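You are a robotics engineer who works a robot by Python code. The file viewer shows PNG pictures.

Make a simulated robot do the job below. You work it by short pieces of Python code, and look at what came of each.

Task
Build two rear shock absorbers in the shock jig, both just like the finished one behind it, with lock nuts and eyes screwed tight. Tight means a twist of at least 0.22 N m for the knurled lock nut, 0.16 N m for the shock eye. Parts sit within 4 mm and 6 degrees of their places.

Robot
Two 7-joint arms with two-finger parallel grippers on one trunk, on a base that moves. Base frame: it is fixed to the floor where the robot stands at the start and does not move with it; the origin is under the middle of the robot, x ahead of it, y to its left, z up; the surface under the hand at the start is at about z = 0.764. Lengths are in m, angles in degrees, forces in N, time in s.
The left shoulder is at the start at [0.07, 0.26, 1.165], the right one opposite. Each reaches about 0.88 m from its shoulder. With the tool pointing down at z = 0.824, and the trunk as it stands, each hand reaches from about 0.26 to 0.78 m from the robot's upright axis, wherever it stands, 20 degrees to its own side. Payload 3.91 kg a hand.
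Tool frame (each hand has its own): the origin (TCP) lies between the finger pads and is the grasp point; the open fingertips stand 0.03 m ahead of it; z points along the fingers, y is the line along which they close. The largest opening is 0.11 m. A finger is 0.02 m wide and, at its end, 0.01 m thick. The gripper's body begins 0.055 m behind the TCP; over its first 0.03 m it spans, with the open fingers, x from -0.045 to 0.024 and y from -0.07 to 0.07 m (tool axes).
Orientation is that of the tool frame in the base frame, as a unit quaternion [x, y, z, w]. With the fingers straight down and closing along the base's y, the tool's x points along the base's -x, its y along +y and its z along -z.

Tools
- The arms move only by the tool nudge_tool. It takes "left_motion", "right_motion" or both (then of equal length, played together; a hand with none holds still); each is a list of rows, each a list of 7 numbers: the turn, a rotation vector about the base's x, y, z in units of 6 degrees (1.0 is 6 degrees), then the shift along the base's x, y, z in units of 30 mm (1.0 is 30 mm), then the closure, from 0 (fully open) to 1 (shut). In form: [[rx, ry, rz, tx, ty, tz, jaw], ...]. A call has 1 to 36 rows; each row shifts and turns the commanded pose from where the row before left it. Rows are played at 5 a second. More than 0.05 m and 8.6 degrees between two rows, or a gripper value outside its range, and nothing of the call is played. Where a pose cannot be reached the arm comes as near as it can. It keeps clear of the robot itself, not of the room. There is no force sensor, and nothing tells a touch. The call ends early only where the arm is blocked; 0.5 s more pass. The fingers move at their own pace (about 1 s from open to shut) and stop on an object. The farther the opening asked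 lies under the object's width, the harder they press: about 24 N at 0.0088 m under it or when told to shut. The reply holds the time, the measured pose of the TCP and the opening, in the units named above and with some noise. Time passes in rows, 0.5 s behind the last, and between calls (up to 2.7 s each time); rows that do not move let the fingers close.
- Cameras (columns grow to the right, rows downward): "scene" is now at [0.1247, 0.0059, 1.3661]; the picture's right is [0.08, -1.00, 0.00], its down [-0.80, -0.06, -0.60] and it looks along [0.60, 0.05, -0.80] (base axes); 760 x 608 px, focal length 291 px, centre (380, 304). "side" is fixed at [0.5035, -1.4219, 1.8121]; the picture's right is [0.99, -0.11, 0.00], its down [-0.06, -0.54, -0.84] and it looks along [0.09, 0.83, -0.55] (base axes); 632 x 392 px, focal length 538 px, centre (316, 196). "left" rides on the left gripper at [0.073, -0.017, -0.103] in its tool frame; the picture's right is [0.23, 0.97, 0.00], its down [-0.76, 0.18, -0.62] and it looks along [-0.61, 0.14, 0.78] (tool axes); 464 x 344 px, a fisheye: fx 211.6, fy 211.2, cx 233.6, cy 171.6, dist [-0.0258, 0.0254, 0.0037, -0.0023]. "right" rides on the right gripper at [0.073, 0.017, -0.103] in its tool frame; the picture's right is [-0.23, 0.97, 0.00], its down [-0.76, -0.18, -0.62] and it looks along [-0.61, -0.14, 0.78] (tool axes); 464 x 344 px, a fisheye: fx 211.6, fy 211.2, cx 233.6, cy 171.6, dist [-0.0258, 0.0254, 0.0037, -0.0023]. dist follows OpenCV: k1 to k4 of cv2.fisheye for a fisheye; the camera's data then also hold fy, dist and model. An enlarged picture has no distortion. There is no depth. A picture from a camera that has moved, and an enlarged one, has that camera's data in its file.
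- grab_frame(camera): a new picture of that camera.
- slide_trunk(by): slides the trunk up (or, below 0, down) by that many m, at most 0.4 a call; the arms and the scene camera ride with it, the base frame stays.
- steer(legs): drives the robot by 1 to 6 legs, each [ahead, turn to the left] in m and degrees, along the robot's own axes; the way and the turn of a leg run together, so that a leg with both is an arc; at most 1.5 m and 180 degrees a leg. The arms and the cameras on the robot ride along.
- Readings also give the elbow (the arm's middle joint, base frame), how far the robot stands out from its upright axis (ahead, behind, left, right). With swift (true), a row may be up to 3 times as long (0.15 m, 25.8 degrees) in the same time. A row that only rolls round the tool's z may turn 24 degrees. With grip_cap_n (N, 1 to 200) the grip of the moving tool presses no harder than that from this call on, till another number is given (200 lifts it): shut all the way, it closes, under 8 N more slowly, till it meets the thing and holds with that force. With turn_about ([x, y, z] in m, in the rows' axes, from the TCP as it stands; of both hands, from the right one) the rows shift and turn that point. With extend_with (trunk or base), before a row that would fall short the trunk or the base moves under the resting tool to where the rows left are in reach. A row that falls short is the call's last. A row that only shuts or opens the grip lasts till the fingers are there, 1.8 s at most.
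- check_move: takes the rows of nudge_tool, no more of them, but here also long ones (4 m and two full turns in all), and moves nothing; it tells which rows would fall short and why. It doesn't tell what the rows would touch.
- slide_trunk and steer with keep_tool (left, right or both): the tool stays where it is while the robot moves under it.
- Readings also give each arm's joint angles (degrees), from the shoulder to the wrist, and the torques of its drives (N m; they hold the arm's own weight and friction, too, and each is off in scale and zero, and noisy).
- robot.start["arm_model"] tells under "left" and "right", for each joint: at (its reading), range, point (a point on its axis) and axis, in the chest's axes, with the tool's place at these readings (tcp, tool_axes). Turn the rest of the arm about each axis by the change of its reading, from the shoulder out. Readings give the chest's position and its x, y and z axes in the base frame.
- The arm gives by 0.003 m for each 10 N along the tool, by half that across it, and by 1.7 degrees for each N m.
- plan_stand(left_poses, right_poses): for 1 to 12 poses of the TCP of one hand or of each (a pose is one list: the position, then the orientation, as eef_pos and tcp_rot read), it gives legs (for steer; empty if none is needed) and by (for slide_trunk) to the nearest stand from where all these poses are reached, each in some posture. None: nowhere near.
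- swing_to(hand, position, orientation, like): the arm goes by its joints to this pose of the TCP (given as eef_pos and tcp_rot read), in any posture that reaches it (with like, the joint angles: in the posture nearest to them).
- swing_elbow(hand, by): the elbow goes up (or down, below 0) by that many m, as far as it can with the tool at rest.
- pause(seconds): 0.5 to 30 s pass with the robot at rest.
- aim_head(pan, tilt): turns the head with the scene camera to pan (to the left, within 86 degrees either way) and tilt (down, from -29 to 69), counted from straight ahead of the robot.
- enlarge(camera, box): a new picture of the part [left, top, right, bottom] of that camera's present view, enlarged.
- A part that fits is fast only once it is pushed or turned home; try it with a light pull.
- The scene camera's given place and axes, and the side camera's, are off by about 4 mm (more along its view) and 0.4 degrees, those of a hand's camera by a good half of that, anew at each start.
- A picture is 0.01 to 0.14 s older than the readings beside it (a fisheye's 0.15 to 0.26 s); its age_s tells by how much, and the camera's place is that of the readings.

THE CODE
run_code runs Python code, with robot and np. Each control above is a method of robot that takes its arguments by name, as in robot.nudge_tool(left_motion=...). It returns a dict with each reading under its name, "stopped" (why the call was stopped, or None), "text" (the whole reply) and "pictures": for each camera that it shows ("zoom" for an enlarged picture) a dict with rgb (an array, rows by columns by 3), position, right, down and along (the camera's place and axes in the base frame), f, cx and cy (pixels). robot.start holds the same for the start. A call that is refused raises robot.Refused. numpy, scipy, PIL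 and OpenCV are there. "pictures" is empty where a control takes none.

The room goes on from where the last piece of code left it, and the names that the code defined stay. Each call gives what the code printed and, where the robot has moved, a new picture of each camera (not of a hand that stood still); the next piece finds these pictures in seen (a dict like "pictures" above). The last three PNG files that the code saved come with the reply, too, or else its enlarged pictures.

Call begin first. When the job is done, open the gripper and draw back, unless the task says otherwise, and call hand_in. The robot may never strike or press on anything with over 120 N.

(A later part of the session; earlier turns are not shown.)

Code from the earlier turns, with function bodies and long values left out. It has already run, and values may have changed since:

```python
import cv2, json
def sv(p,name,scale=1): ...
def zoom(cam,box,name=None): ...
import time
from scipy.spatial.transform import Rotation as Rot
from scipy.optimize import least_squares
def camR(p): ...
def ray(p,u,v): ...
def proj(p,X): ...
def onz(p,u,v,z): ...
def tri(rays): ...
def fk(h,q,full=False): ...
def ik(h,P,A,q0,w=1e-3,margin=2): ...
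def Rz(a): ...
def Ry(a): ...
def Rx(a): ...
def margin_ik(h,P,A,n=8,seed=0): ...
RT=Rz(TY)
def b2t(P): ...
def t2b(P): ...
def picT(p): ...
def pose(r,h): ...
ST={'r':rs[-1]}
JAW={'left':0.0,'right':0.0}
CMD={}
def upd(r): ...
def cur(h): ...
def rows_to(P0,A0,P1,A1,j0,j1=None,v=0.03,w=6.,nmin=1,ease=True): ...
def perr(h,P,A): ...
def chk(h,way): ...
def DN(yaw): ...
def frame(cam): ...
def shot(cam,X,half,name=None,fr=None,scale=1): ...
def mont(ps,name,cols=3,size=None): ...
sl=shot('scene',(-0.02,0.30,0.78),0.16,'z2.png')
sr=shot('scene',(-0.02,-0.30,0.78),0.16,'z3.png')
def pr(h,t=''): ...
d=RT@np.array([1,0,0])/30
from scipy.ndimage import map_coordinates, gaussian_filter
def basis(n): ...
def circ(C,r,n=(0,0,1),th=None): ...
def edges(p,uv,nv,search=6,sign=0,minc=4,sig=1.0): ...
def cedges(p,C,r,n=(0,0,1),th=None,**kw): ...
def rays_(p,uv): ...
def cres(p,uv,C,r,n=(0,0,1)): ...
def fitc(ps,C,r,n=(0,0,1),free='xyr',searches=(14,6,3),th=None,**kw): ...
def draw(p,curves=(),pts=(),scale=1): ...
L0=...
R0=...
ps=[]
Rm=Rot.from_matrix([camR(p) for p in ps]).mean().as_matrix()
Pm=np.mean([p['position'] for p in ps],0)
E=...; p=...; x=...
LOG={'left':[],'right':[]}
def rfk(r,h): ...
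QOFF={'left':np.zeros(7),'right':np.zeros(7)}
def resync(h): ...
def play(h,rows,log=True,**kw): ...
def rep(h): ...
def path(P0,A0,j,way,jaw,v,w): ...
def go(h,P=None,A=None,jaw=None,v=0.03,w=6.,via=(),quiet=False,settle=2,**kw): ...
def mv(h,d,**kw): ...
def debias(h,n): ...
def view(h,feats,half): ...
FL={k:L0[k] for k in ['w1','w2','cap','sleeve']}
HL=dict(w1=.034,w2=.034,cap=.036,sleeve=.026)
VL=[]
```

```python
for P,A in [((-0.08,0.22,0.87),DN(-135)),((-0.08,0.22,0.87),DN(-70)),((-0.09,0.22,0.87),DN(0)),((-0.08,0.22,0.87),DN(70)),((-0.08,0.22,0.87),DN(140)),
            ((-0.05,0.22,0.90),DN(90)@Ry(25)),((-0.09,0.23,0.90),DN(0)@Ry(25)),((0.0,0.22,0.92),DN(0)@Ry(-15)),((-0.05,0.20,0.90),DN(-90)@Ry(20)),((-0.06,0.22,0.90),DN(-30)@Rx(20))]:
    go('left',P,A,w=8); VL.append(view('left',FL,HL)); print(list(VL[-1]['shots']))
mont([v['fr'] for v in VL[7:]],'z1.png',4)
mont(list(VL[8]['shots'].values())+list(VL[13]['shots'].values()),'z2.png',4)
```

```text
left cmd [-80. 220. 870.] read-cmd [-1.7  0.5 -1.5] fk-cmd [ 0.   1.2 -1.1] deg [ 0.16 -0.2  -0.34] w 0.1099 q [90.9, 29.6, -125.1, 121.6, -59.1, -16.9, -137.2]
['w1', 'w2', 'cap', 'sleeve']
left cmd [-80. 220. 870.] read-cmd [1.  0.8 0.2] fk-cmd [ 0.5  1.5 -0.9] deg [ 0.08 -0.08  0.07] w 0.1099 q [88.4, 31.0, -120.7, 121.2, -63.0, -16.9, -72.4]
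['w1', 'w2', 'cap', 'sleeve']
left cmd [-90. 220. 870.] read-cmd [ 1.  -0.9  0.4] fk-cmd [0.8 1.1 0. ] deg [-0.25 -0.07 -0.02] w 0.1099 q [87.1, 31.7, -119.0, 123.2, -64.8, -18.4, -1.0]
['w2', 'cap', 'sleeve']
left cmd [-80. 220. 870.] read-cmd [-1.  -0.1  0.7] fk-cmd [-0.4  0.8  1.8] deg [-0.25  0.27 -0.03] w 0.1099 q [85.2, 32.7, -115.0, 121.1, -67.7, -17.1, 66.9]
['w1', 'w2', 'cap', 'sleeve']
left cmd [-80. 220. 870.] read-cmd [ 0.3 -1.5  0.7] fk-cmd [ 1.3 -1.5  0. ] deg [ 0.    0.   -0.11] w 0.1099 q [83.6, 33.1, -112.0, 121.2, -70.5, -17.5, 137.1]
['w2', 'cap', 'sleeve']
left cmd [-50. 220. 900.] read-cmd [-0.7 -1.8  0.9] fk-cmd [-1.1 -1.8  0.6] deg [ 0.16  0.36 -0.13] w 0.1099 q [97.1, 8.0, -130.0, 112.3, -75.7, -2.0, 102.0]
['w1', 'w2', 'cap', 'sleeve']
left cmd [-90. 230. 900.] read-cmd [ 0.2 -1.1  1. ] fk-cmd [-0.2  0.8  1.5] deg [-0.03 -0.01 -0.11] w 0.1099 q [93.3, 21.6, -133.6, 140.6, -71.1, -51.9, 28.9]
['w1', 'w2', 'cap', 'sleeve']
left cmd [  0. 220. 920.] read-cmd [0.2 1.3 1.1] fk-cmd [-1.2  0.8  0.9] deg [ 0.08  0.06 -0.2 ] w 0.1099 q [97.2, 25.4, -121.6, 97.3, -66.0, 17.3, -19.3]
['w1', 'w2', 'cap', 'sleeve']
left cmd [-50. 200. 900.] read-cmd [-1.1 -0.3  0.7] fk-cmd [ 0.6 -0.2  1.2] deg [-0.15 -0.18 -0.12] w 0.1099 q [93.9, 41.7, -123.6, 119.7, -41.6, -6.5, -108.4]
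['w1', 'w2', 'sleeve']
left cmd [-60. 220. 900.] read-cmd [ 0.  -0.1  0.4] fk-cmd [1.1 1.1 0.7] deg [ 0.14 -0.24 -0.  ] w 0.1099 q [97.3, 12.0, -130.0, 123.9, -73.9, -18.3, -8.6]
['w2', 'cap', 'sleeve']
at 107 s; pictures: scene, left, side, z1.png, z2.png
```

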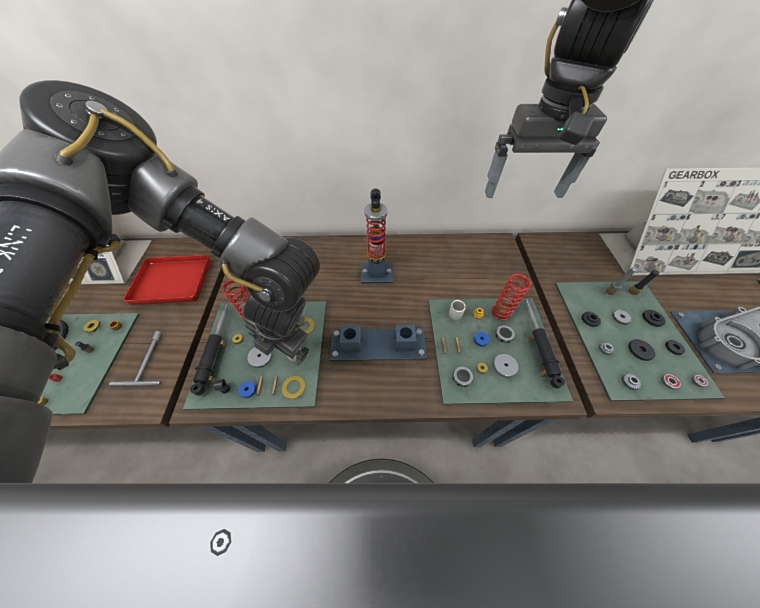

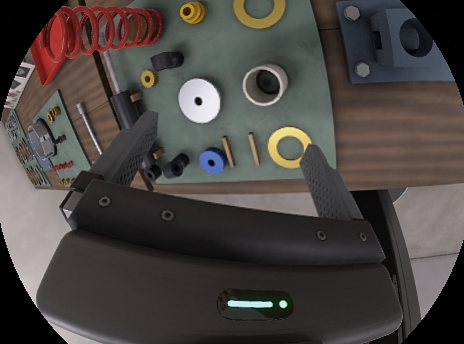

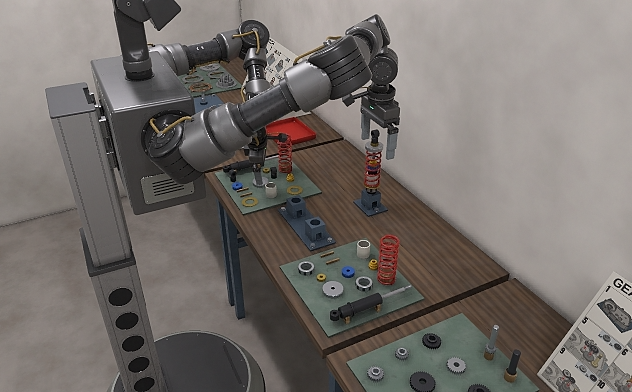

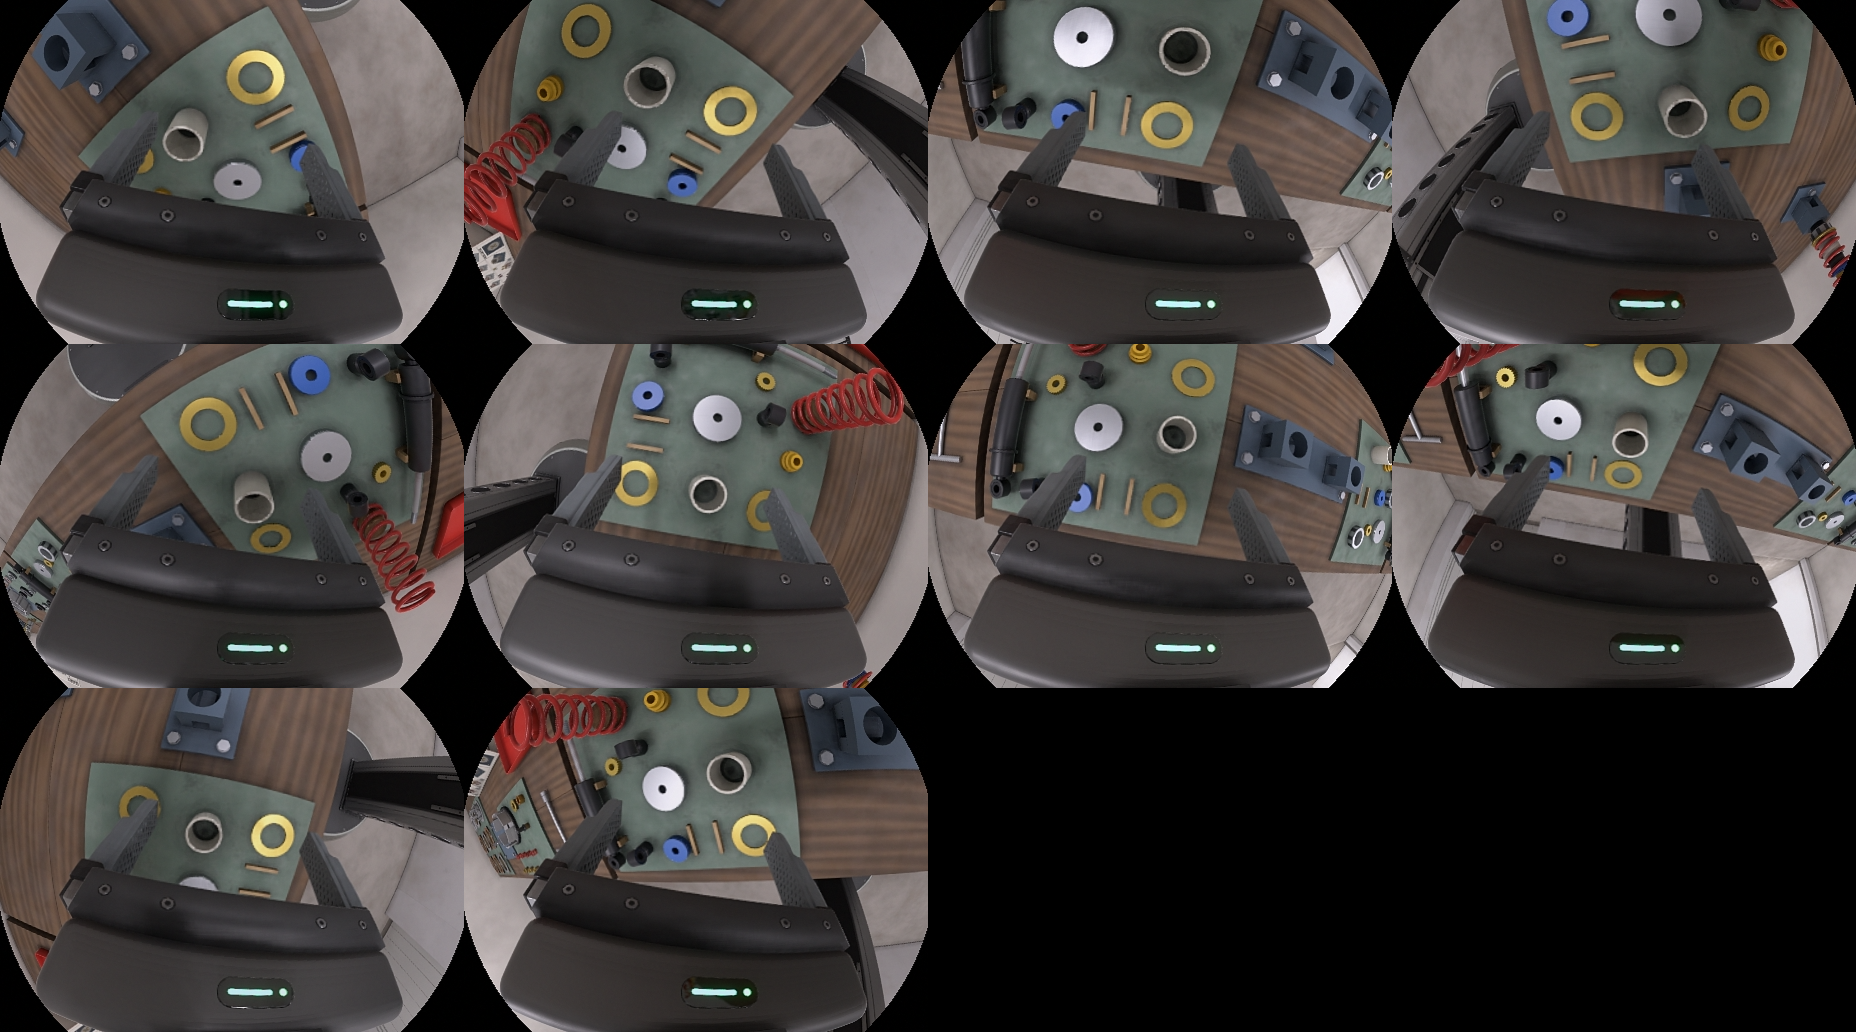

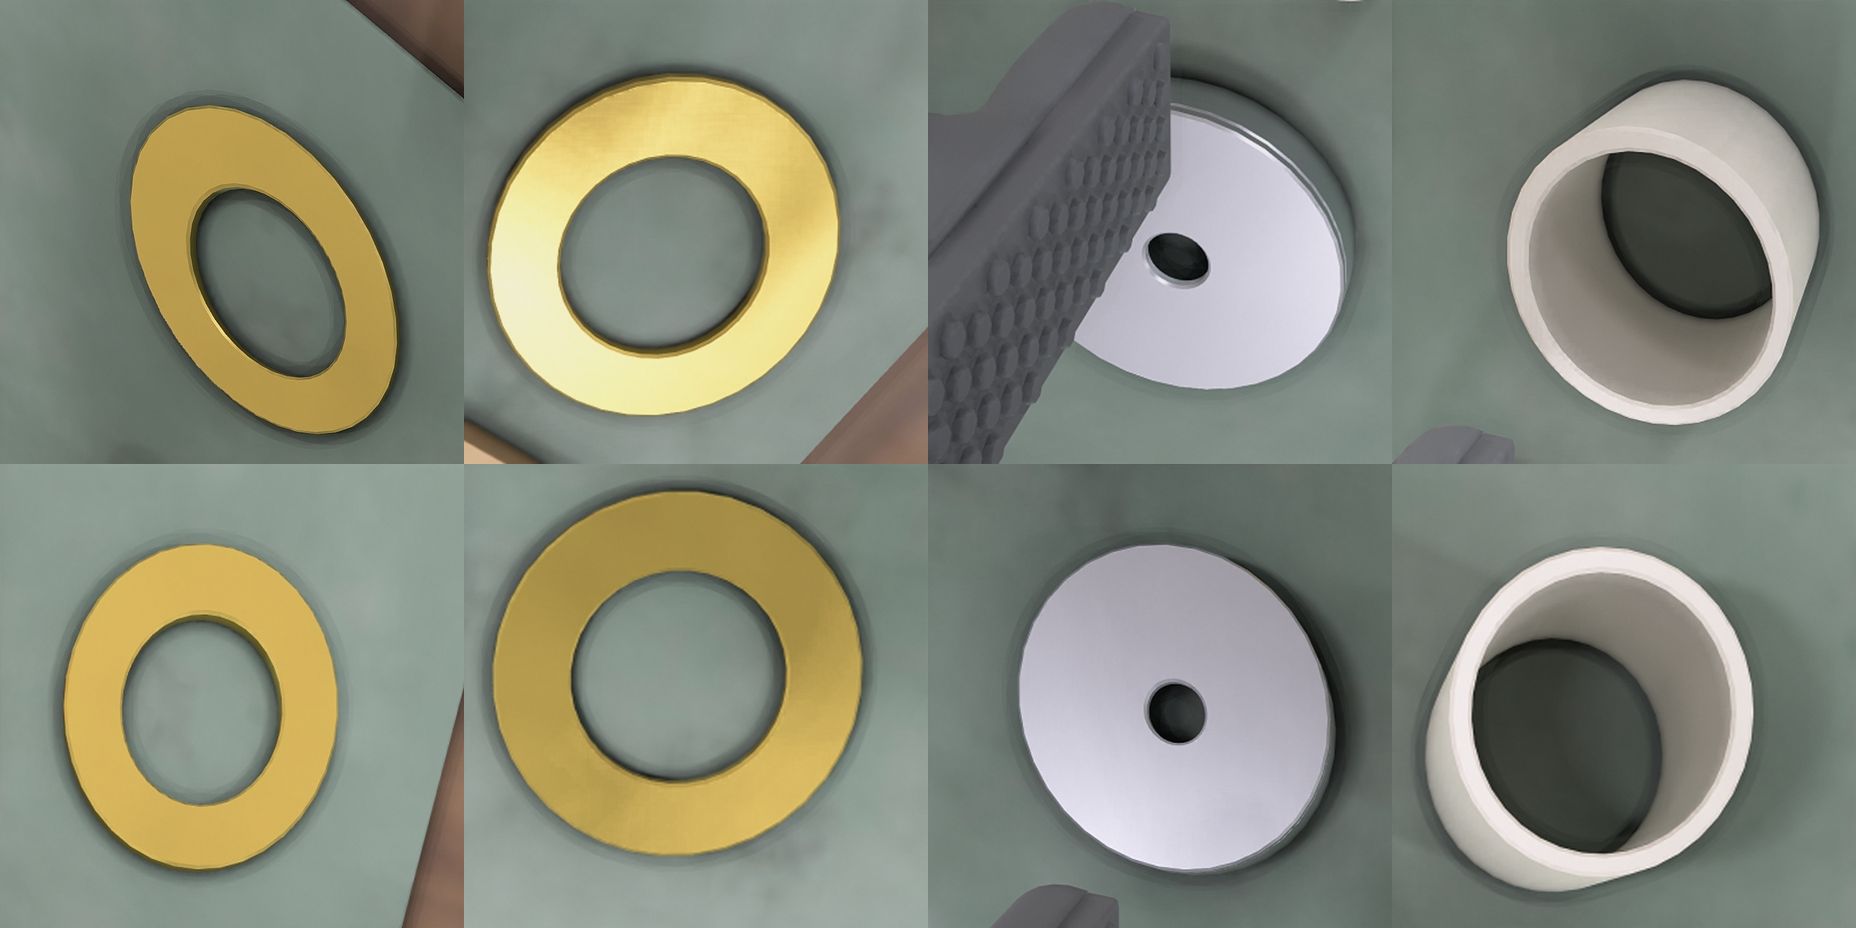

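```python
NOM={}
def nominal(V):
    ts=[];Rs=[]
    for v in V:
        P,A=pose(v['r'],v['h']); ts.append(A.T@(v['fr']['position']-P)); Rs.append(A.T@camR(v['fr']))
    return np.mean(ts,0),Rot.from_matrix(Rs).mean().as_matrix(),np.std(ts,0)
n_=nominal(VL); NOM['left']=n_[:2]; print(n_)
def setcam(p,P,A,he):
    q=dict(p); q['position']=P+A@he[0]; R=A@he[1]; q['right'],q['down'],q['along']=R.T; q['tool']=(P,A); return q
def arc(p,C,r,kind,n=(0,0,1),N=72,m=0.05):
    th=np.linspace(0,2*np.pi,N,endpoint=False); X=circ(C,r,n,th); e=(X-C)/r; v=p['position']-X; v/=np.linalg.norm(v,axis=1)[:,None]; s=(e*v).sum(1)
    return th[s<m] if kind=='far' else th[s>-m] if kind=='near' else th
def toolprior(v,wc=0.5):
    h=v['h']; A=camR(v['fr'])@NOM[h][1].T; P=v['fr']['position']-A@NOM[h][0]
    return (1-wc)*P+wc*v['cmd'][0],A
def bundle(V,F,SG,he,searches=(25,10,4,3)):
    h=V[0]['h']; names=list(F); pri=[toolprior(v) for v in V]
    x=np.r_[np.zeros(6),np.concatenate([F[n] for n in names])*1000,np.zeros(6*len(V))]; nf=6+5*len(names)
    def unpack(x):
        H=(he[0]+x[:3]/1000,Rot.from_rotvec(np.radians(x[3:6])).as_matrix()@he[1])
        Fe={n:x[6+5*i:11+5*i]/1000 for i,n in enumerate(names)}
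        T=[(P+x[nf+6*k:nf+6*k+3]/1000,Rot.from_rotvec(np.radians(x[nf+6*k+3:nf+6*k+6])).as_matrix()@A) for k,(P,A) in enumerate(pri)]
        return H,Fe,T
    for s in searches:
        H,Fe,T=unpack(x); obs=[]
        for k,v in enumerate(V):
            for n,p in v['shots'].items():
                if n not in F: continue
                q=setcam(p,*T[k],H); f=Fe[n]
                for j,kind in ((3,'far'),(4,'near')):
                    e=cedges(q,f[:3],f[j],th=arc(q,f[:3],f[j],kind,N=48),search=s,sign=SG[n][j-3],minc=5)
                    if len(e)>6: obs.append((k,n,j,p,e))
        def fun(x):
            H,Fe,T=unpack(x); out=[]
            for k,n,j,p,e in obs:
                q={'f':p['f'],'cx':p['cx'],'cy':p['cy']}; q=setcam(q,*T[k],H); r=cres(q,e,Fe[n][:3],Fe[n][j])/(0.1 if s<5 else 0.4)
                out.append(np.sign(r)*np.sqrt(np.log1p(r*r))*0.5)
            d=x[nf:].reshape(-1,6)/[.6,.6,.6,.07,.07,.07]
            return np.r_[np.concatenate(out),d.ravel(),x[:3]/3,x[3:6]/0.3]
        from scipy.sparse import lil_matrix
        m=len(fun(x)); J=lil_matrix((m,len(x)),dtype=int); i=0
        for k,n,j,p,e in obs:
            J[i:i+len(e),:6]=1; a=6+5*names.index(n); J[i:i+len(e),a:a+5]=1; J[i:i+len(e),nf+6*k:nf+6*k+6]=1; i+=len(e)
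        for a in range(6*len(V)): J[i+a,nf+a]=1
        for a in range(6): J[i+6*len(V)+a,a]=1
        from scipy.optimize._numdiff import approx_derivative, group_columns
        gr=group_columns(J)
        R=least_squares(fun,x,jac=lambda x:approx_derivative(fun,x,method='2-point',abs_step=1e-4,sparsity=(J,gr)).toarray(),max_nfev=20); x=R.x
        print(s,'cost',round(R.cost,1),'n',m,'med',np.median(abs(R.fun[:i])).round(3),'he',x[:6].round(2))
    cov=np.linalg.inv(R.jac.T@R.jac); print('sd',np.sqrt(np.diag(cov))[:6].round(2)); print('view sd',x[nf:].reshape(-1,6).std(0).round(2))
    H,Fe,T=unpack(x)
    for n in names: print(n,(Fe[n]*1000).round(2))
    return H,Fe,T
GO=(-1,0,1);GI=(1,0,-1)
F0={'w1':np.r_[L0['w1']+[.001,.001,0],.028,.0165],'w2':np.r_[-.113,.207,.770,.028,.0165],'cap':np.r_[L0['cap']+[.001,.001,0],.029,.005],'sleeve':np.r_[L0['sleeve']+[.001,.001,0],.0195,.0165]}
SG={'w1':(GO,GI),'w2':(GO,GI),'cap':((-.7,0,-.7),1),'sleeve':(-1,1)}
t=time.time(); HEl,FeL,TL=bundle(VL,F0,SG,NOM['left'],(25,15,8,4,3)); print(time.time()-t)
ims=[]
for k in [8,13]:
    for n,p in VL[k]['shots'].items():
        q=setcam(p,*TL[k],HEl); f=FeL[n]; ims.append(draw(q,[circ(f[:3],f[3]),circ(f[:3],f[4])]))
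mont(ims,'z1.png',4)
```

```text
(array([ 0.0726, -0.0173, -0.1028]), array([[ 0.2278, -0.7616, -0.6067],
       [ 0.9737,  0.1783,  0.1418],
       [ 0.0002, -0.623 ,  0.7822]]), array([0.0007, 0.0009, 0.0008]))
25 cost 78.4 n 3309 med 0.085 he [-0.06  0.19 -0.68  0.04 -0.1  -0.03]
15 cost 70.4 n 3425 med 0.082 he [-0.02  0.18 -0.67  0.04 -0.11 -0.02]
8 cost 69.4 n 3422 med 0.081 he [-0.02  0.18 -0.67  0.03 -0.11 -0.02]
4 cost 200.4 n 3403 med 0.159 he [-0.05  0.23 -0.26  0.02 -0.11  0.07]
3 cost 193.0 n 3386 med 0.158 he [-0.05  0.25 -0.27  0.02 -0.11  0.08]
sd [0.29 0.21 0.86 0.02 0.03 0.1 ]
view sd [0.49 0.41 0.53 0.06 0.05 0.18]
w1 [ 57.68 206.   771.6   27.9   16.34]
w2 [-113.18  208.44  771.81   27.88   16.28]
cap [-33.61 304.55 781.71  28.53   5.56]
sleeve [-29.44 215.77 810.7   19.14  16.32]
70.10934472084045
at 107 s; pictures: z1.png
```

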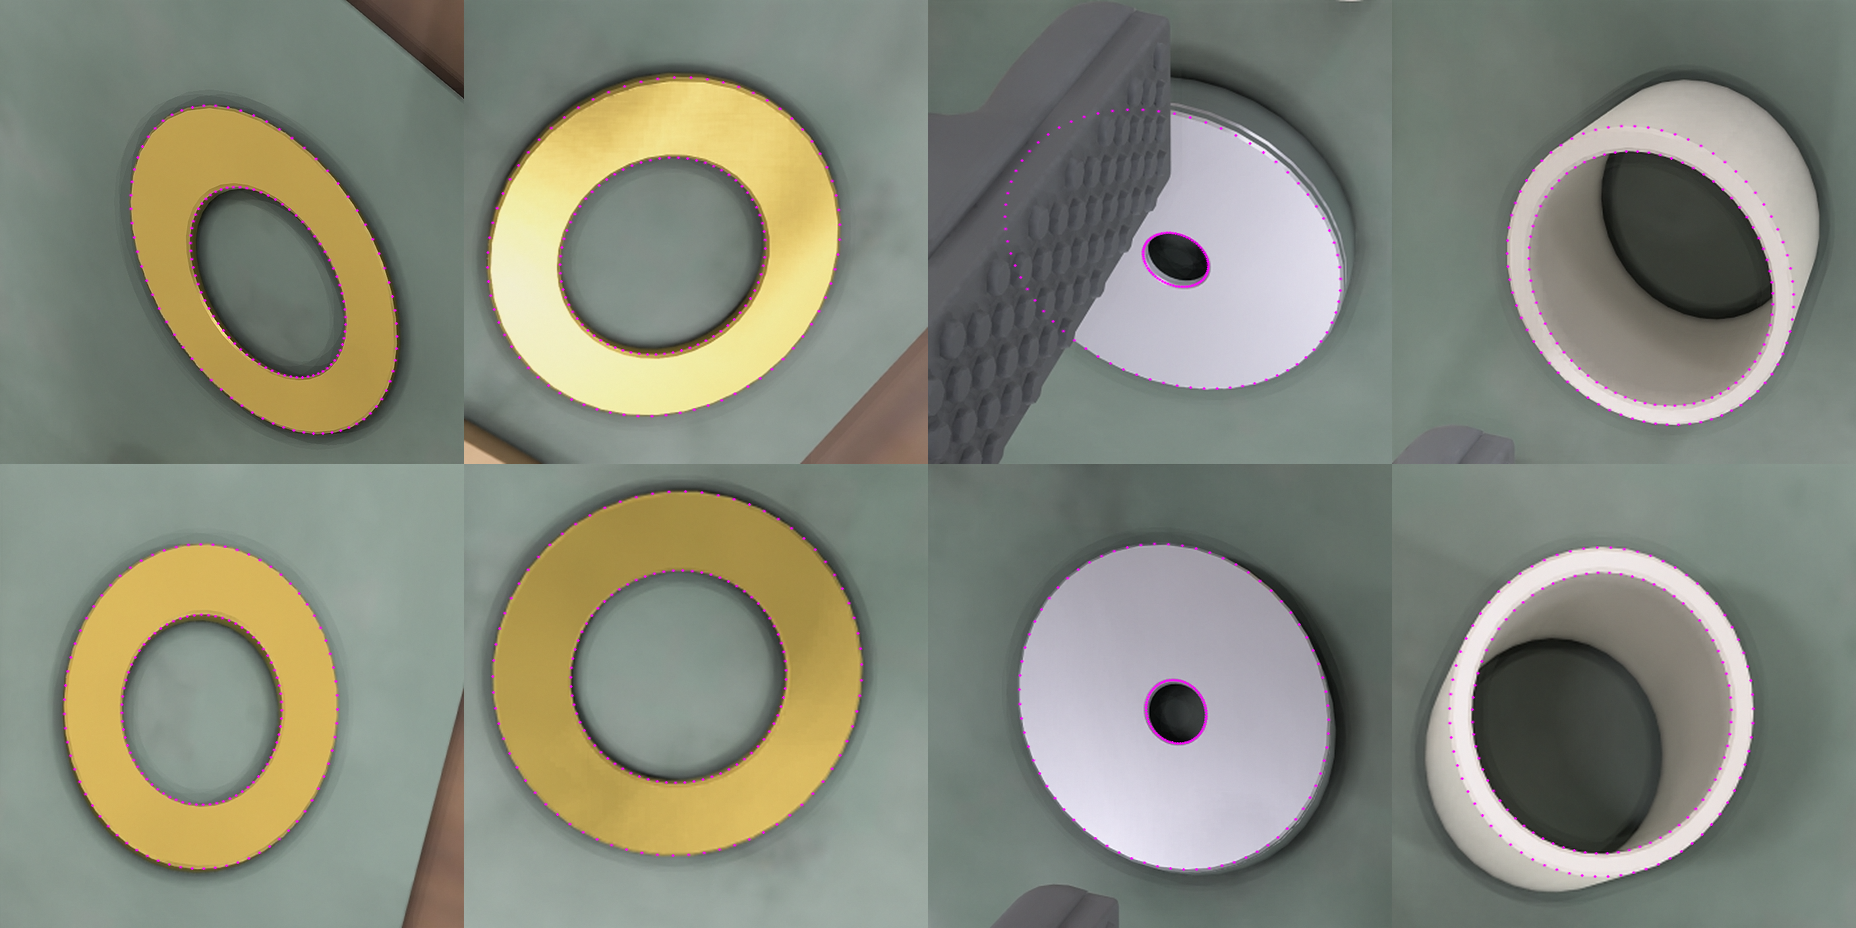

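```python
HE={'left':HEl}
go('left',(-0.05,0.25,1.0),DN(0))
print(chk('right',[((0.0,-0.3,1.12),DN(-90)),((-0.05,-0.22,0.97),DN(0))]))
go('right',(-0.05,-0.22,0.97),DN(0),via=[((0.0,-0.3,1.12),DN(-90))])
FR={k:R0[k]+[0,0,.003] for k in ['r1','r2','cap','sleeve','blue']}; HR=dict(r1=.031,r2=.031,cap=.036,sleeve=.027,blue=.025)
VR=[]
for P,A in [((-0.04,-0.24,0.97),DN(0)),((-0.04,-0.24,0.97),DN(-45)),((-0.04,-0.24,0.97),DN(-90)),((-0.04,-0.24,0.97),DN(-135)),((-0.04,-0.24,0.97),DN(-20)),((-0.04,-0.24,0.97),DN(45)),((-0.04,-0.24,0.97),DN(90)),((-0.04,-0.24,0.97),DN(135)),
            ((-0.06,-0.24,0.87),DN(135)),((-0.06,-0.24,0.87),DN(70)),((-0.04,-0.25,0.88),DN(0)),((-0.05,-0.26,0.87),DN(-70)),((-0.06,-0.26,0.87),DN(-140)),
            ((-0.04,-0.24,0.90),DN(-90)@Ry(25)),((-0.07,-0.25,0.90),DN(0)@Ry(25)),((-0.01,-0.24,0.92),DN(0)@Ry(-15)),((-0.04,-0.23,0.90),DN(90)@Ry(20)),((-0.05,-0.23,0.90),DN(30)@Rx(-20))]:
    go('right',P,A,w=8); VR.append(view('right',FR,HR)); print(list(VR[-1]['shots']))
go('right',(-0.05,-0.25,1.0),DN(0))
mont(list(VR[9]['shots'].values())+list(VR[14]['shots'].values()),'z2.png',4)
```

```text
left cmd [ -50.  250. 1000.] read-cmd [-0.1 -1.1  0.2] fk-cmd [ 0.2 -0.2  0.9] deg [-0.02 -0.11 -0.13] w 0.1099 q [110.5, 36.5, -121.0, 127.1, -65.6, 2.2, -2.5]
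every row is in reach
right cmd [ -50. -220.  970.] read-cmd [0.2 0.1 0.3] fk-cmd [-0.6  1.7  0.2] deg [-0.32  0.18 -0.02] w 0.1102 q [109.4, 26.8, -126.9, 123.2, -57.9, 0.4, -0.3]
right cmd [ -40. -240.  970.] read-cmd [-0.8  3.   0.4] fk-cmd [-1.2  3.1 -0.4] deg [-0.32  0.18 -0.13] w 0.1102 q [108.2, 30.6, -125.4, 121.4, -60.3, 0.8, -4.9]
['r1', 'r2', 'cap', 'blue']
right cmd [ -40. -240.  970.] read-cmd [-0.8  0.1  2. ] fk-cmd [-0.4  1.4  1.9] deg [ 0.22  0.13 -0.01] w 0.1102 q [106.6, 31.8, -122.5, 121.2, -62.7, 0.5, 39.4]
['r2', 'cap', 'sleeve', 'blue']
right cmd [ -40. -240.  970.] read-cmd [-0.2  0.2  1.5] fk-cmd [-0.1  1.4  1.1] deg [0.19 0.13 0.03] w 0.1102 q [105.2, 32.6, -120.3, 121.1, -64.5, 0.1, 84.1]
['r1', 'r2', 'cap', 'sleeve', 'blue']
right cmd [ -40. -240.  970.] read-cmd [-0.4  1.3  0.1] fk-cmd [-0.4  1.3  0.4] deg [ 0.14 -0.09 -0.08] w 0.1102 q [104.9, 32.8, -119.3, 121.3, -65.4, 0.0, 129.1]
['r1', 'r2', 'cap', 'sleeve', 'blue']
right cmd [ -40. -240.  970.] read-cmd [-0.9  1.1 -0.6] fk-cmd [0.3 0.5 0.4] deg [-0.24  0.34  0.03] w 0.1102 q [107.3, 31.1, -123.8, 121.1, -61.7, 0.8, 14.9]
['r2', 'cap', 'sleeve', 'blue']
right cmd [ -40. -240.  970.] read-cmd [-0.4  1.  -0.9] fk-cmd [-0.8  1.7 -1. ] deg [-0.02  0.11 -0.08] w 0.1102 q [108.0, 30.6, -125.7, 121.2, -59.8, 0.5, -50.1]
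['r1', 'r2', 'cap', 'blue']
right cmd [ -40. -240.  970.] read-cmd [-0.1  2.9  0.7] fk-cmd [-0.3  1.6 -0.3] deg [0.   0.   0.03] w 0.1102 q [107.6, 30.9, -124.7, 121.2, -60.8, 0.4, -95.3]
['r1', 'r2', 'cap', 'sleeve', 'blue']
right cmd [ -40. -240.  970.] read-cmd [0.9 0.6 1.8] fk-cmd [-0.4  1.4  0.4] deg [-0.1   0.06 -0.13] w 0.1102 q [108.1, 30.7, -125.4, 121.3, -60.2, 0.5, -140.1]
['r1', 'r2', 'cap', 'sleeve', 'blue']
right cmd [ -60. -240.  870.] read-cmd [-0.7  0.2  1.2] fk-cmd [-0.1  1.1  0.7] deg [-0.1   0.06 -0.13] w 0.1102 q [92.9, 30.3, -125.9, 116.8, -57.7, -12.4, -143.8]
['r2', 'cap', 'sleeve', 'blue']
right cmd [ -60. -240.  870.] read-cmd [-1.2  0.7 -0.3] fk-cmd [0.6 1.7 0.4] deg [-0.05  0.1  -0.11] w 0.1102 q [90.8, 31.5, -122.2, 116.5, -60.8, -12.9, -79.3]
['r1', 'r2', 'cap', 'sleeve', 'blue']
right cmd [ -40. -250.  880.] read-cmd [-0.7  0.6  0.7] fk-cmd [0.8 2.3 0.9] deg [ 0.08  0.45 -0.13] w 0.1102 q [88.9, 34.1, -115.7, 112.9, -65.9, -10.4, -14.3]
['r1', 'r2', 'cap', 'blue']
right cmd [ -50. -260.  870.] read-cmd [0.5 0.4 1.6] fk-cmd [0.3 1.5 0.8] deg [ 0.16  0.16 -0.03] w 0.1102 q [85.4, 37.3, -111.2, 114.5, -69.2, -12.9, 54.6]
['r1', 'r2', 'cap', 'sleeve', 'blue']
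right cmd [ -60. -260.  870.] read-cmd [0.4 1.8 0. ] fk-cmd [0.9 1.7 0.9] deg [ 0.15 -0.21 -0.17] w 0.1102 q [84.2, 37.8, -110.2, 116.4, -70.2, -14.7, 126.0]
['r1', 'r2', 'cap', 'blue']
right cmd [ -40. -240.  900.] read-cmd [0.4 1.2 1.3] fk-cmd [0.4 0.6 0.6] deg [ 0.08 -0.03  0.03] w 0.1102 q [98.8, 9.3, -131.2, 110.5, -74.5, -1.9, 96.7]
['r1', 'r2', 'cap', 'sleeve', 'blue']
right cmd [ -70. -250.  900.] read-cmd [1.3 1.5 1.2] fk-cmd [0.2 0.  1.4] deg [-0.38  0.05 -0.08] w 0.1102 q [92.8, 30.6, -128.4, 135.3, -65.2, -48.1, 9.5]
['r1', 'r2', 'cap', 'blue']
right cmd [ -10. -240.  920.] read-cmd [0.  1.4 0.3] fk-cmd [-0.   0.5  1.8] deg [-0.21  0.11  0.18] w 0.1102 q [97.0, 26.0, -121.1, 97.4, -67.2, 16.8, -21.8]
['r1', 'r2', 'cap', 'blue']
right cmd [ -40. -230.  900.] read-cmd [1.1 1.4 0. ] fk-cmd [1.  1.3 1.4] deg [-0.29 -0.42 -0.07] w 0.1102 q [93.3, 43.3, -122.7, 115.1, -42.7, -2.6, -114.5]
['r2', 'sleeve', 'blue']
right cmd [ -50. -230.  900.] read-cmd [ 2.2  0.7 -0.2] fk-cmd [2.5 1.  1.6] deg [-0.27  0.16 -0.16] w 0.1102 q [96.4, 13.8, -127.8, 119.9, -74.7, -17.6, -15.5]
['r1', 'r2', 'cap', 'blue']
right cmd [ -50. -250. 1000.] read-cmd [ 1.4  1.3 -0.4] fk-cmd [1.7 2.  0.3] deg [-0.02 -0.11  0.2 ] w 0.1102 q [108.4, 35.1, -117.9, 124.8, -67.6, 2.8, -4.5]
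at 160 s; pictures: scene, right, left, side, z2.png
```

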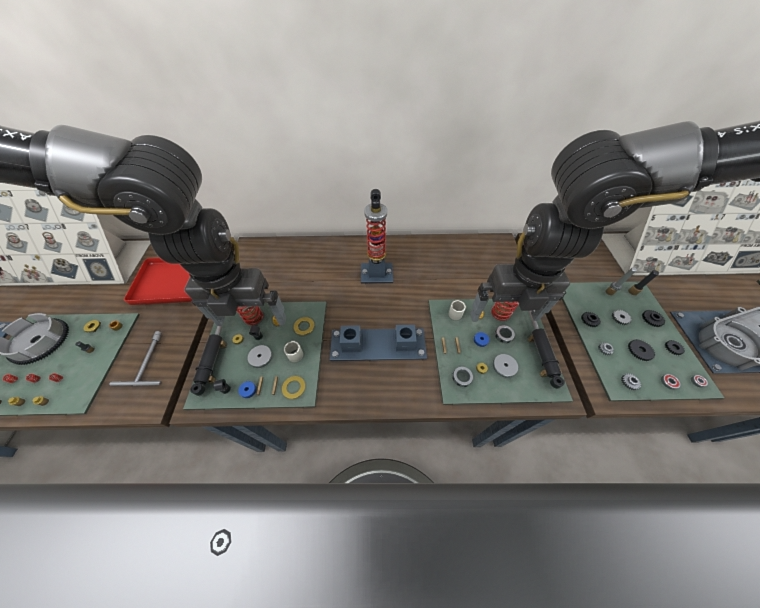

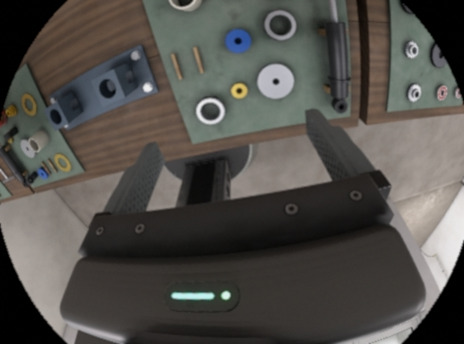

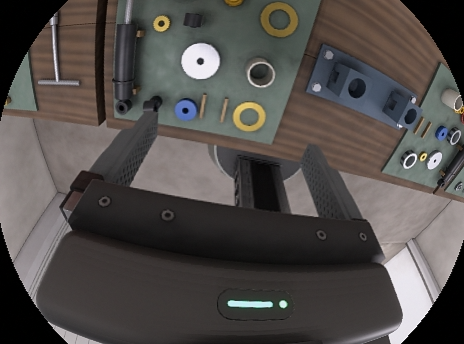

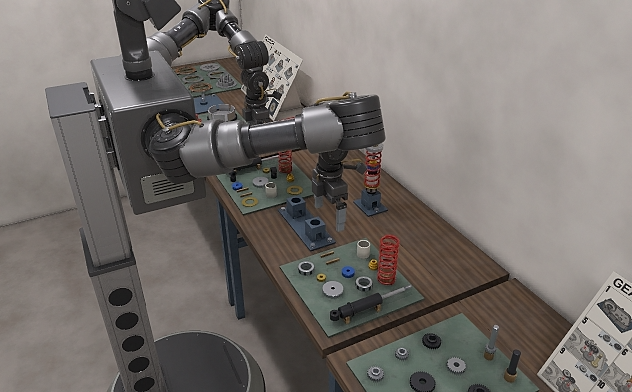

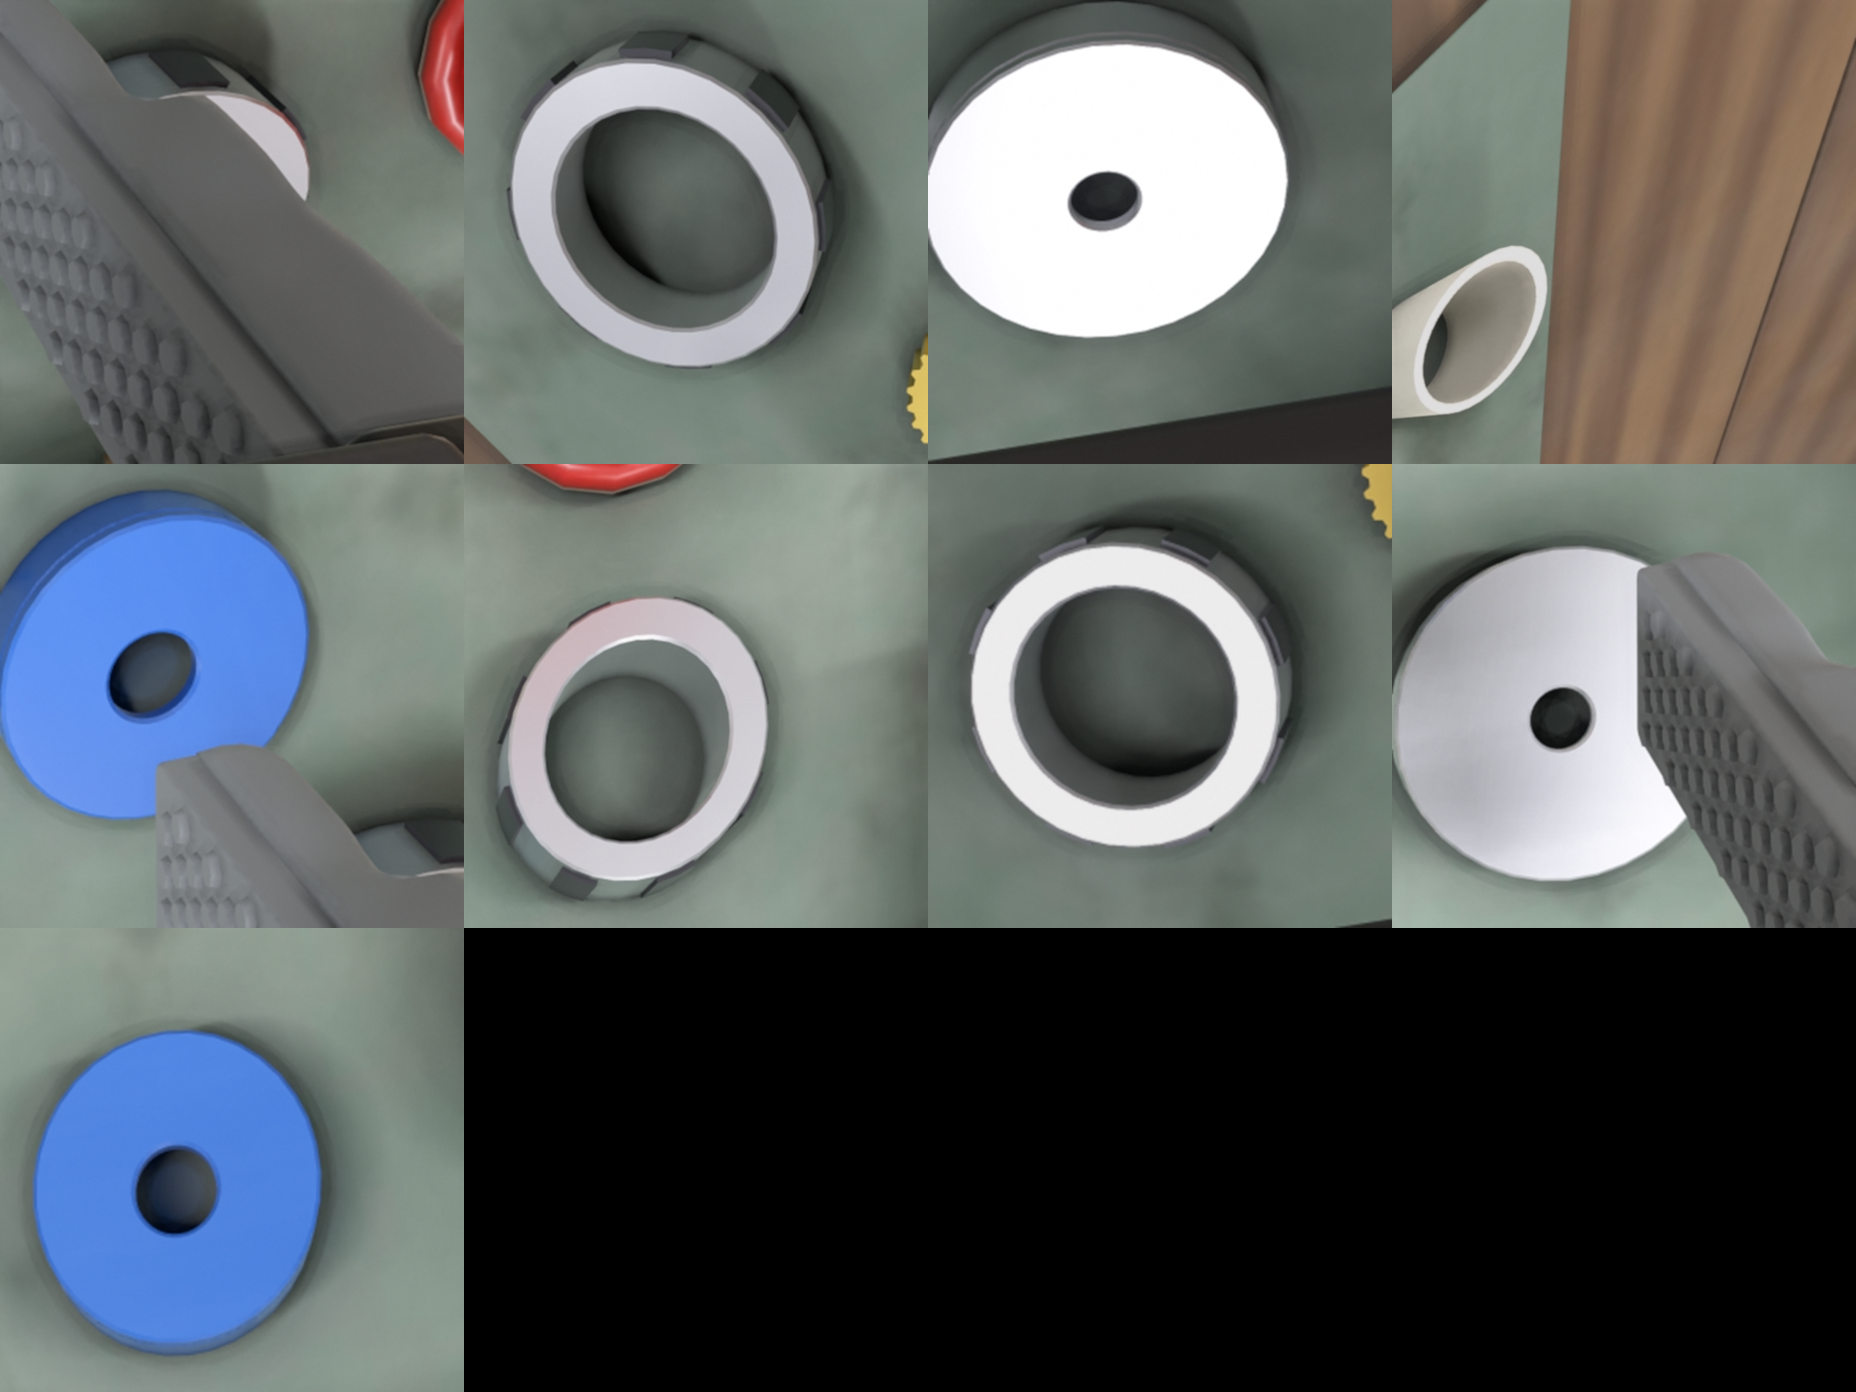

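```python
for h,V in (('left',VL),('right',VR)):
    c0=CMD[h][0].copy(); debias(h,len(LOG[h])); dp=CMD[h][0]-c0
    for v in V: v['cmd']=(v['cmd'][0]+dp,v['cmd'][1])
n_=nominal(VR); print(n_); NOM['right']=n_[:2]
def toolprior(v):
    h=v['h']; Pr,Ar=pose(v['r'],h); Ac=camR(v['fr'])@NOM[h][1].T
    return 0.5*Pr+0.5*v['cmd'][0],Rot.from_matrix([Ar,Ac]).mean().as_matrix()
print(np.std([np.degrees(Rot.from_matrix(pose(v['r'],'right')[1]@NOM['right'][1]@camR(v['fr']).T).as_rotvec()) for v in VR],0))
ims=[]
for k in [2,7]:
    for n,p in VR[k]['shots'].items():
        q=setcam(p,*toolprior(VR[k]),NOM['right']); C=FR[n]; rr=dict(r1=(.0225,.0163),r2=(.0225,.0163),cap=(.0285,.0055),sleeve=(.0192,.0163),blue=(.018,.0055))[n]
        ims.append(draw(q,[circ(C,rr[0]),circ(C,rr[1])]))
mont(ims,'z1.png',5,size=350)
```

```text
debias [-0.26 -0.44  0.32] [-0.009 -0.027 -0.163]
debias [0.11 1.08 0.54] [-0.064  0.069 -0.041]
(array([ 0.073 ,  0.0173, -0.1027]), array([[-0.2266, -0.7615, -0.6073],
       [ 0.974 , -0.1772, -0.1413],
       [-0.    , -0.6235,  0.7818]]), array([0.0009, 0.0009, 0.001 ]))
[0.07   0.0794 0.0911]
at 160 s; pictures: z1.png
```

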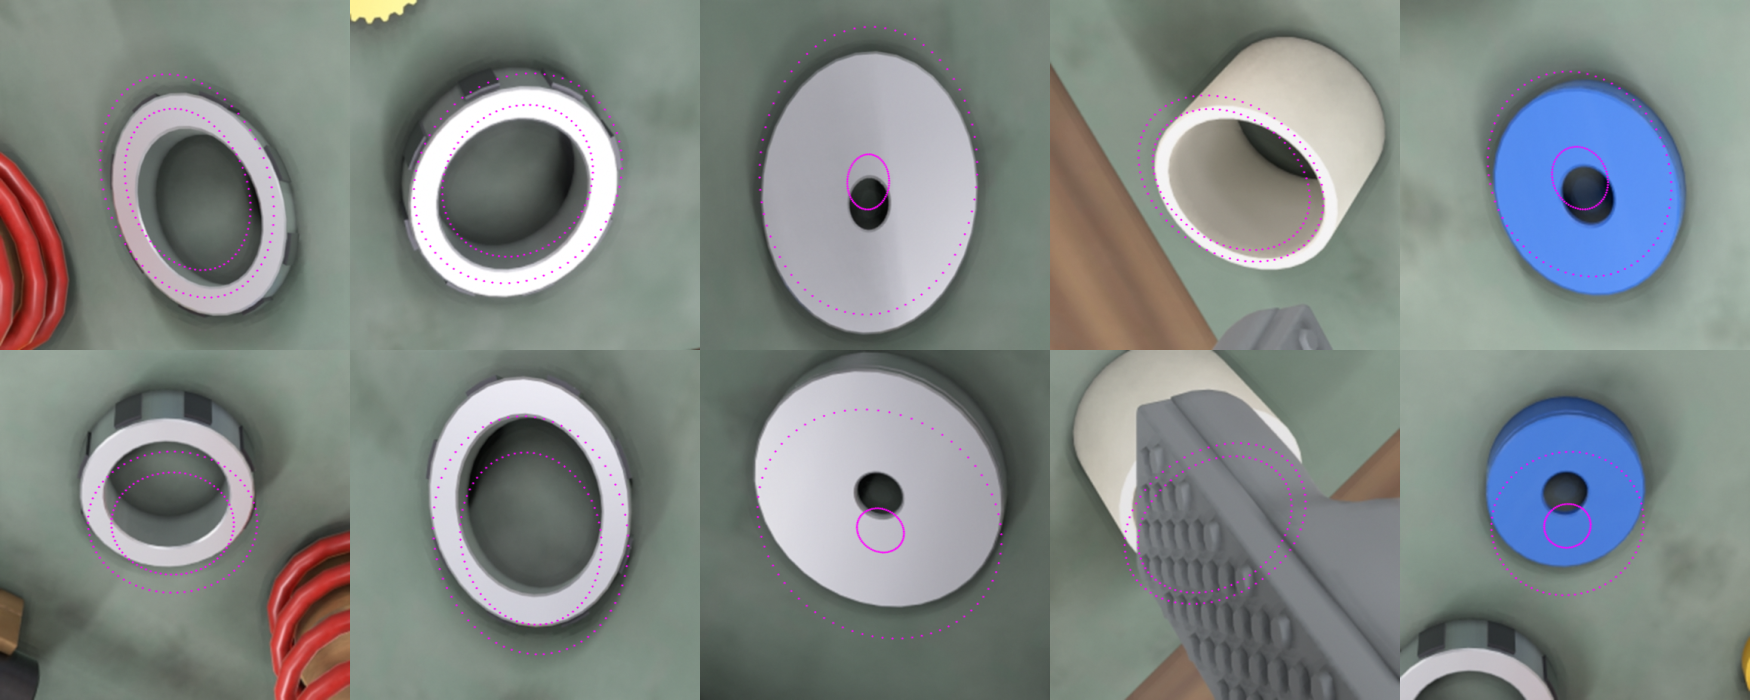

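```python
sh=np.array([-.002,.0055,0])
F1={'r1':np.r_[FR['r1']+sh,.0225,.0163],'r2':np.r_[FR['r2']+sh,.0225,.0163],'cap':np.r_[FR['cap']+sh,.0285,.0055],'sleeve':np.r_[FR['sleeve']+sh,.0192,.0163],'blue':np.r_[FR['blue']+sh,.018,.0055]}
SG.update(r1=((-.7,0,-.7),1),r2=((-.7,0,-.7),1),blue=((1,0,-1),(-.3,0,1)))
t=time.time(); HEr,FeR,TR=bundle(VR,F1,SG,NOM['right'],(30,20,10,4,3)); print(time.time()-t)
ims=[]
for k in [2,7]:
    for n,p in VR[k]['shots'].items():
        q=setcam(p,*TR[k],HEr); f=FeR[n]; ims.append(draw(q,[circ(f[:3],f[3]),circ(f[:3],f[4])]))
mont(ims,'z1.png',5,size=350)
```

```text
30 cost 91.9 n 4219 med 0.069 he [-1.66  1.77 -1.44 -0.04 -0.03 -0.03]
20 cost 62.9 n 4302 med 0.064 he [-1.71  1.78 -1.51 -0.05 -0.01 -0.01]
10 cost 45.0 n 4266 med 0.065 he [-1.7   1.79 -1.53 -0.05 -0.01 -0.01]
4 cost 216.4 n 4256 med 0.173 he [-1.92  1.93 -1.43 -0.01  0.02 -0.02]
3 cost 203.4 n 4219 med 0.175 he [-1.92  1.92 -1.45 -0.01  0.02 -0.02]
sd [0.3  0.24 0.88 0.02 0.03 0.12]
view sd [0.37 0.49 0.37 0.04 0.03 0.07]
r1 [  18.1  -335.31  783.64   22.8    16.52]
r2 [ -96.88 -201.68  784.08   22.63   16.65]
cap [ -69.91 -314.05  780.15   28.71    5.44]
sleeve [  88.78 -216.35  809.5    19.21   16.35]
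blue [   4.46 -270.22  780.48   18.61    5.24]
67.0761365890503
at 160 s; pictures: z1.png
```

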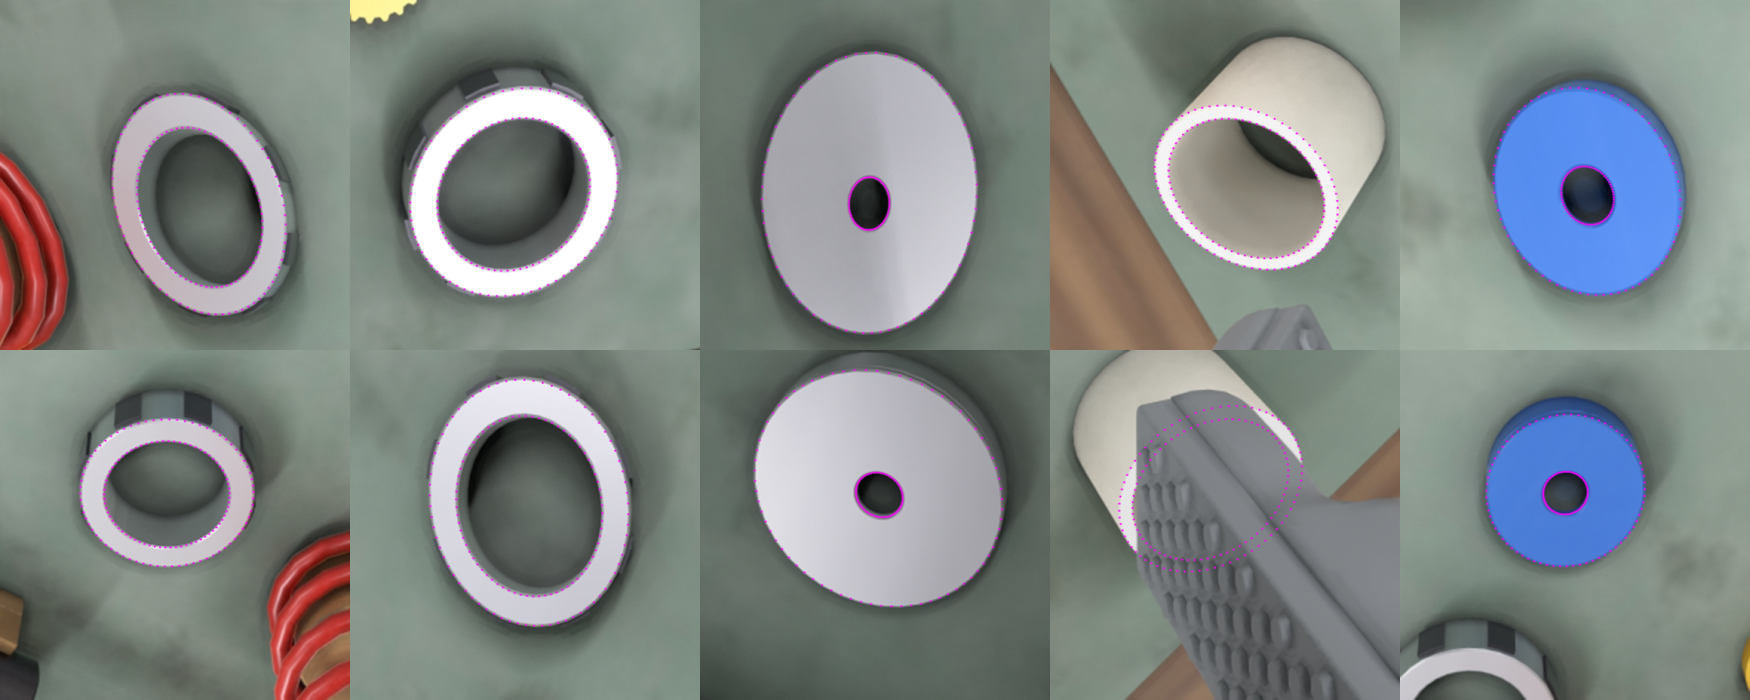

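```python
HEl,FeL,TL=bundle(VL,FeL,SG,NOM['left'],(12,4,3))
HE={'left':HEl,'right':HEr}
for h,V,T in (('left',VL,TL),('right',VR,TR)):
    print(h,'true-cmd sd',np.std([t[0]-v['cmd'][0] for v,t in zip(V,T)],0)*1000,'true-read',np.std([t[0]-pose(v['r'],h)[0] for v,t in zip(V,T)],0)*1000,'true-fk',np.std([t[0]-rfk(v['r'],h)[0] for v,t in zip(V,T)],0)*1000)
    print(np.round([np.degrees(Rot.from_matrix(t[1]@toolprior(v)[1].T).as_rotvec())[2] for v,t in zip(V,T)],2))
    print(np.round([np.degrees(Rot.from_matrix(t[1]@v['cmd'][1].T).as_rotvec())[2] for v,t in zip(V,T)],2))
```

```text
12 cost 58.7 n 3409 med 0.075 he [-0.13  0.31  0.32  0.05 -0.11  0.02]
4 cost 181.9 n 3399 med 0.156 he [-0.17  0.24  0.63  0.02 -0.11  0.03]
3 cost 175.3 n 3379 med 0.152 he [-0.15  0.29  0.64  0.03 -0.11  0.05]
sd [0.29 0.22 0.86 0.02 0.03 0.11]
view sd [0.38 0.4  0.37 0.05 0.05 0.17]
w1 [ 57.6  205.87 771.24  27.85  16.32]
w2 [-113.    208.22  771.38   27.85   16.25]
cap [-33.59 304.22 781.32  28.49   5.55]
sleeve [-29.38 215.58 810.25  19.11  16.29]
left true-cmd sd [0.5029 0.5181 0.6244] true-read [0.5336 0.6664 0.3502] true-fk [0.7691 0.8313 0.6972]
[ 0.1  -0.19  0.13  0.11  0.04 -0.02  0.38 -0.02 -0.37 -0.23 -0.14 -0.07  0.19 -0.01  0.03  0.12 -0.01]
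[ 0.05 -0.4  -0.06 -0.1  -0.3  -0.28 -0.   -0.28 -0.28 -0.26 -0.15 -0.15  0.04 -0.18 -0.22 -0.   -0.07]
right true-cmd sd [0.6856 0.2984 0.5557] true-read [0.4272 0.8409 0.5633] true-fk [0.6472 0.8412 0.72  ]
[-0.03 -0.04  0.06 -0.01  0.03  0.   -0.19  0.08 -0.04  0.03  0.03  0.12 -0.06  0.01  0.02  0.06 -0.05 -0.  ]
[-0.12  0.    0.08 -0.   -0.06 -0.07 -0.13 -0.04 -0.16 -0.12 -0.08  0.06 -0.21  0.04 -0.08  0.18 -0.15 -0.18]
at 160 s; pictures: none, as the robot has not moved
```

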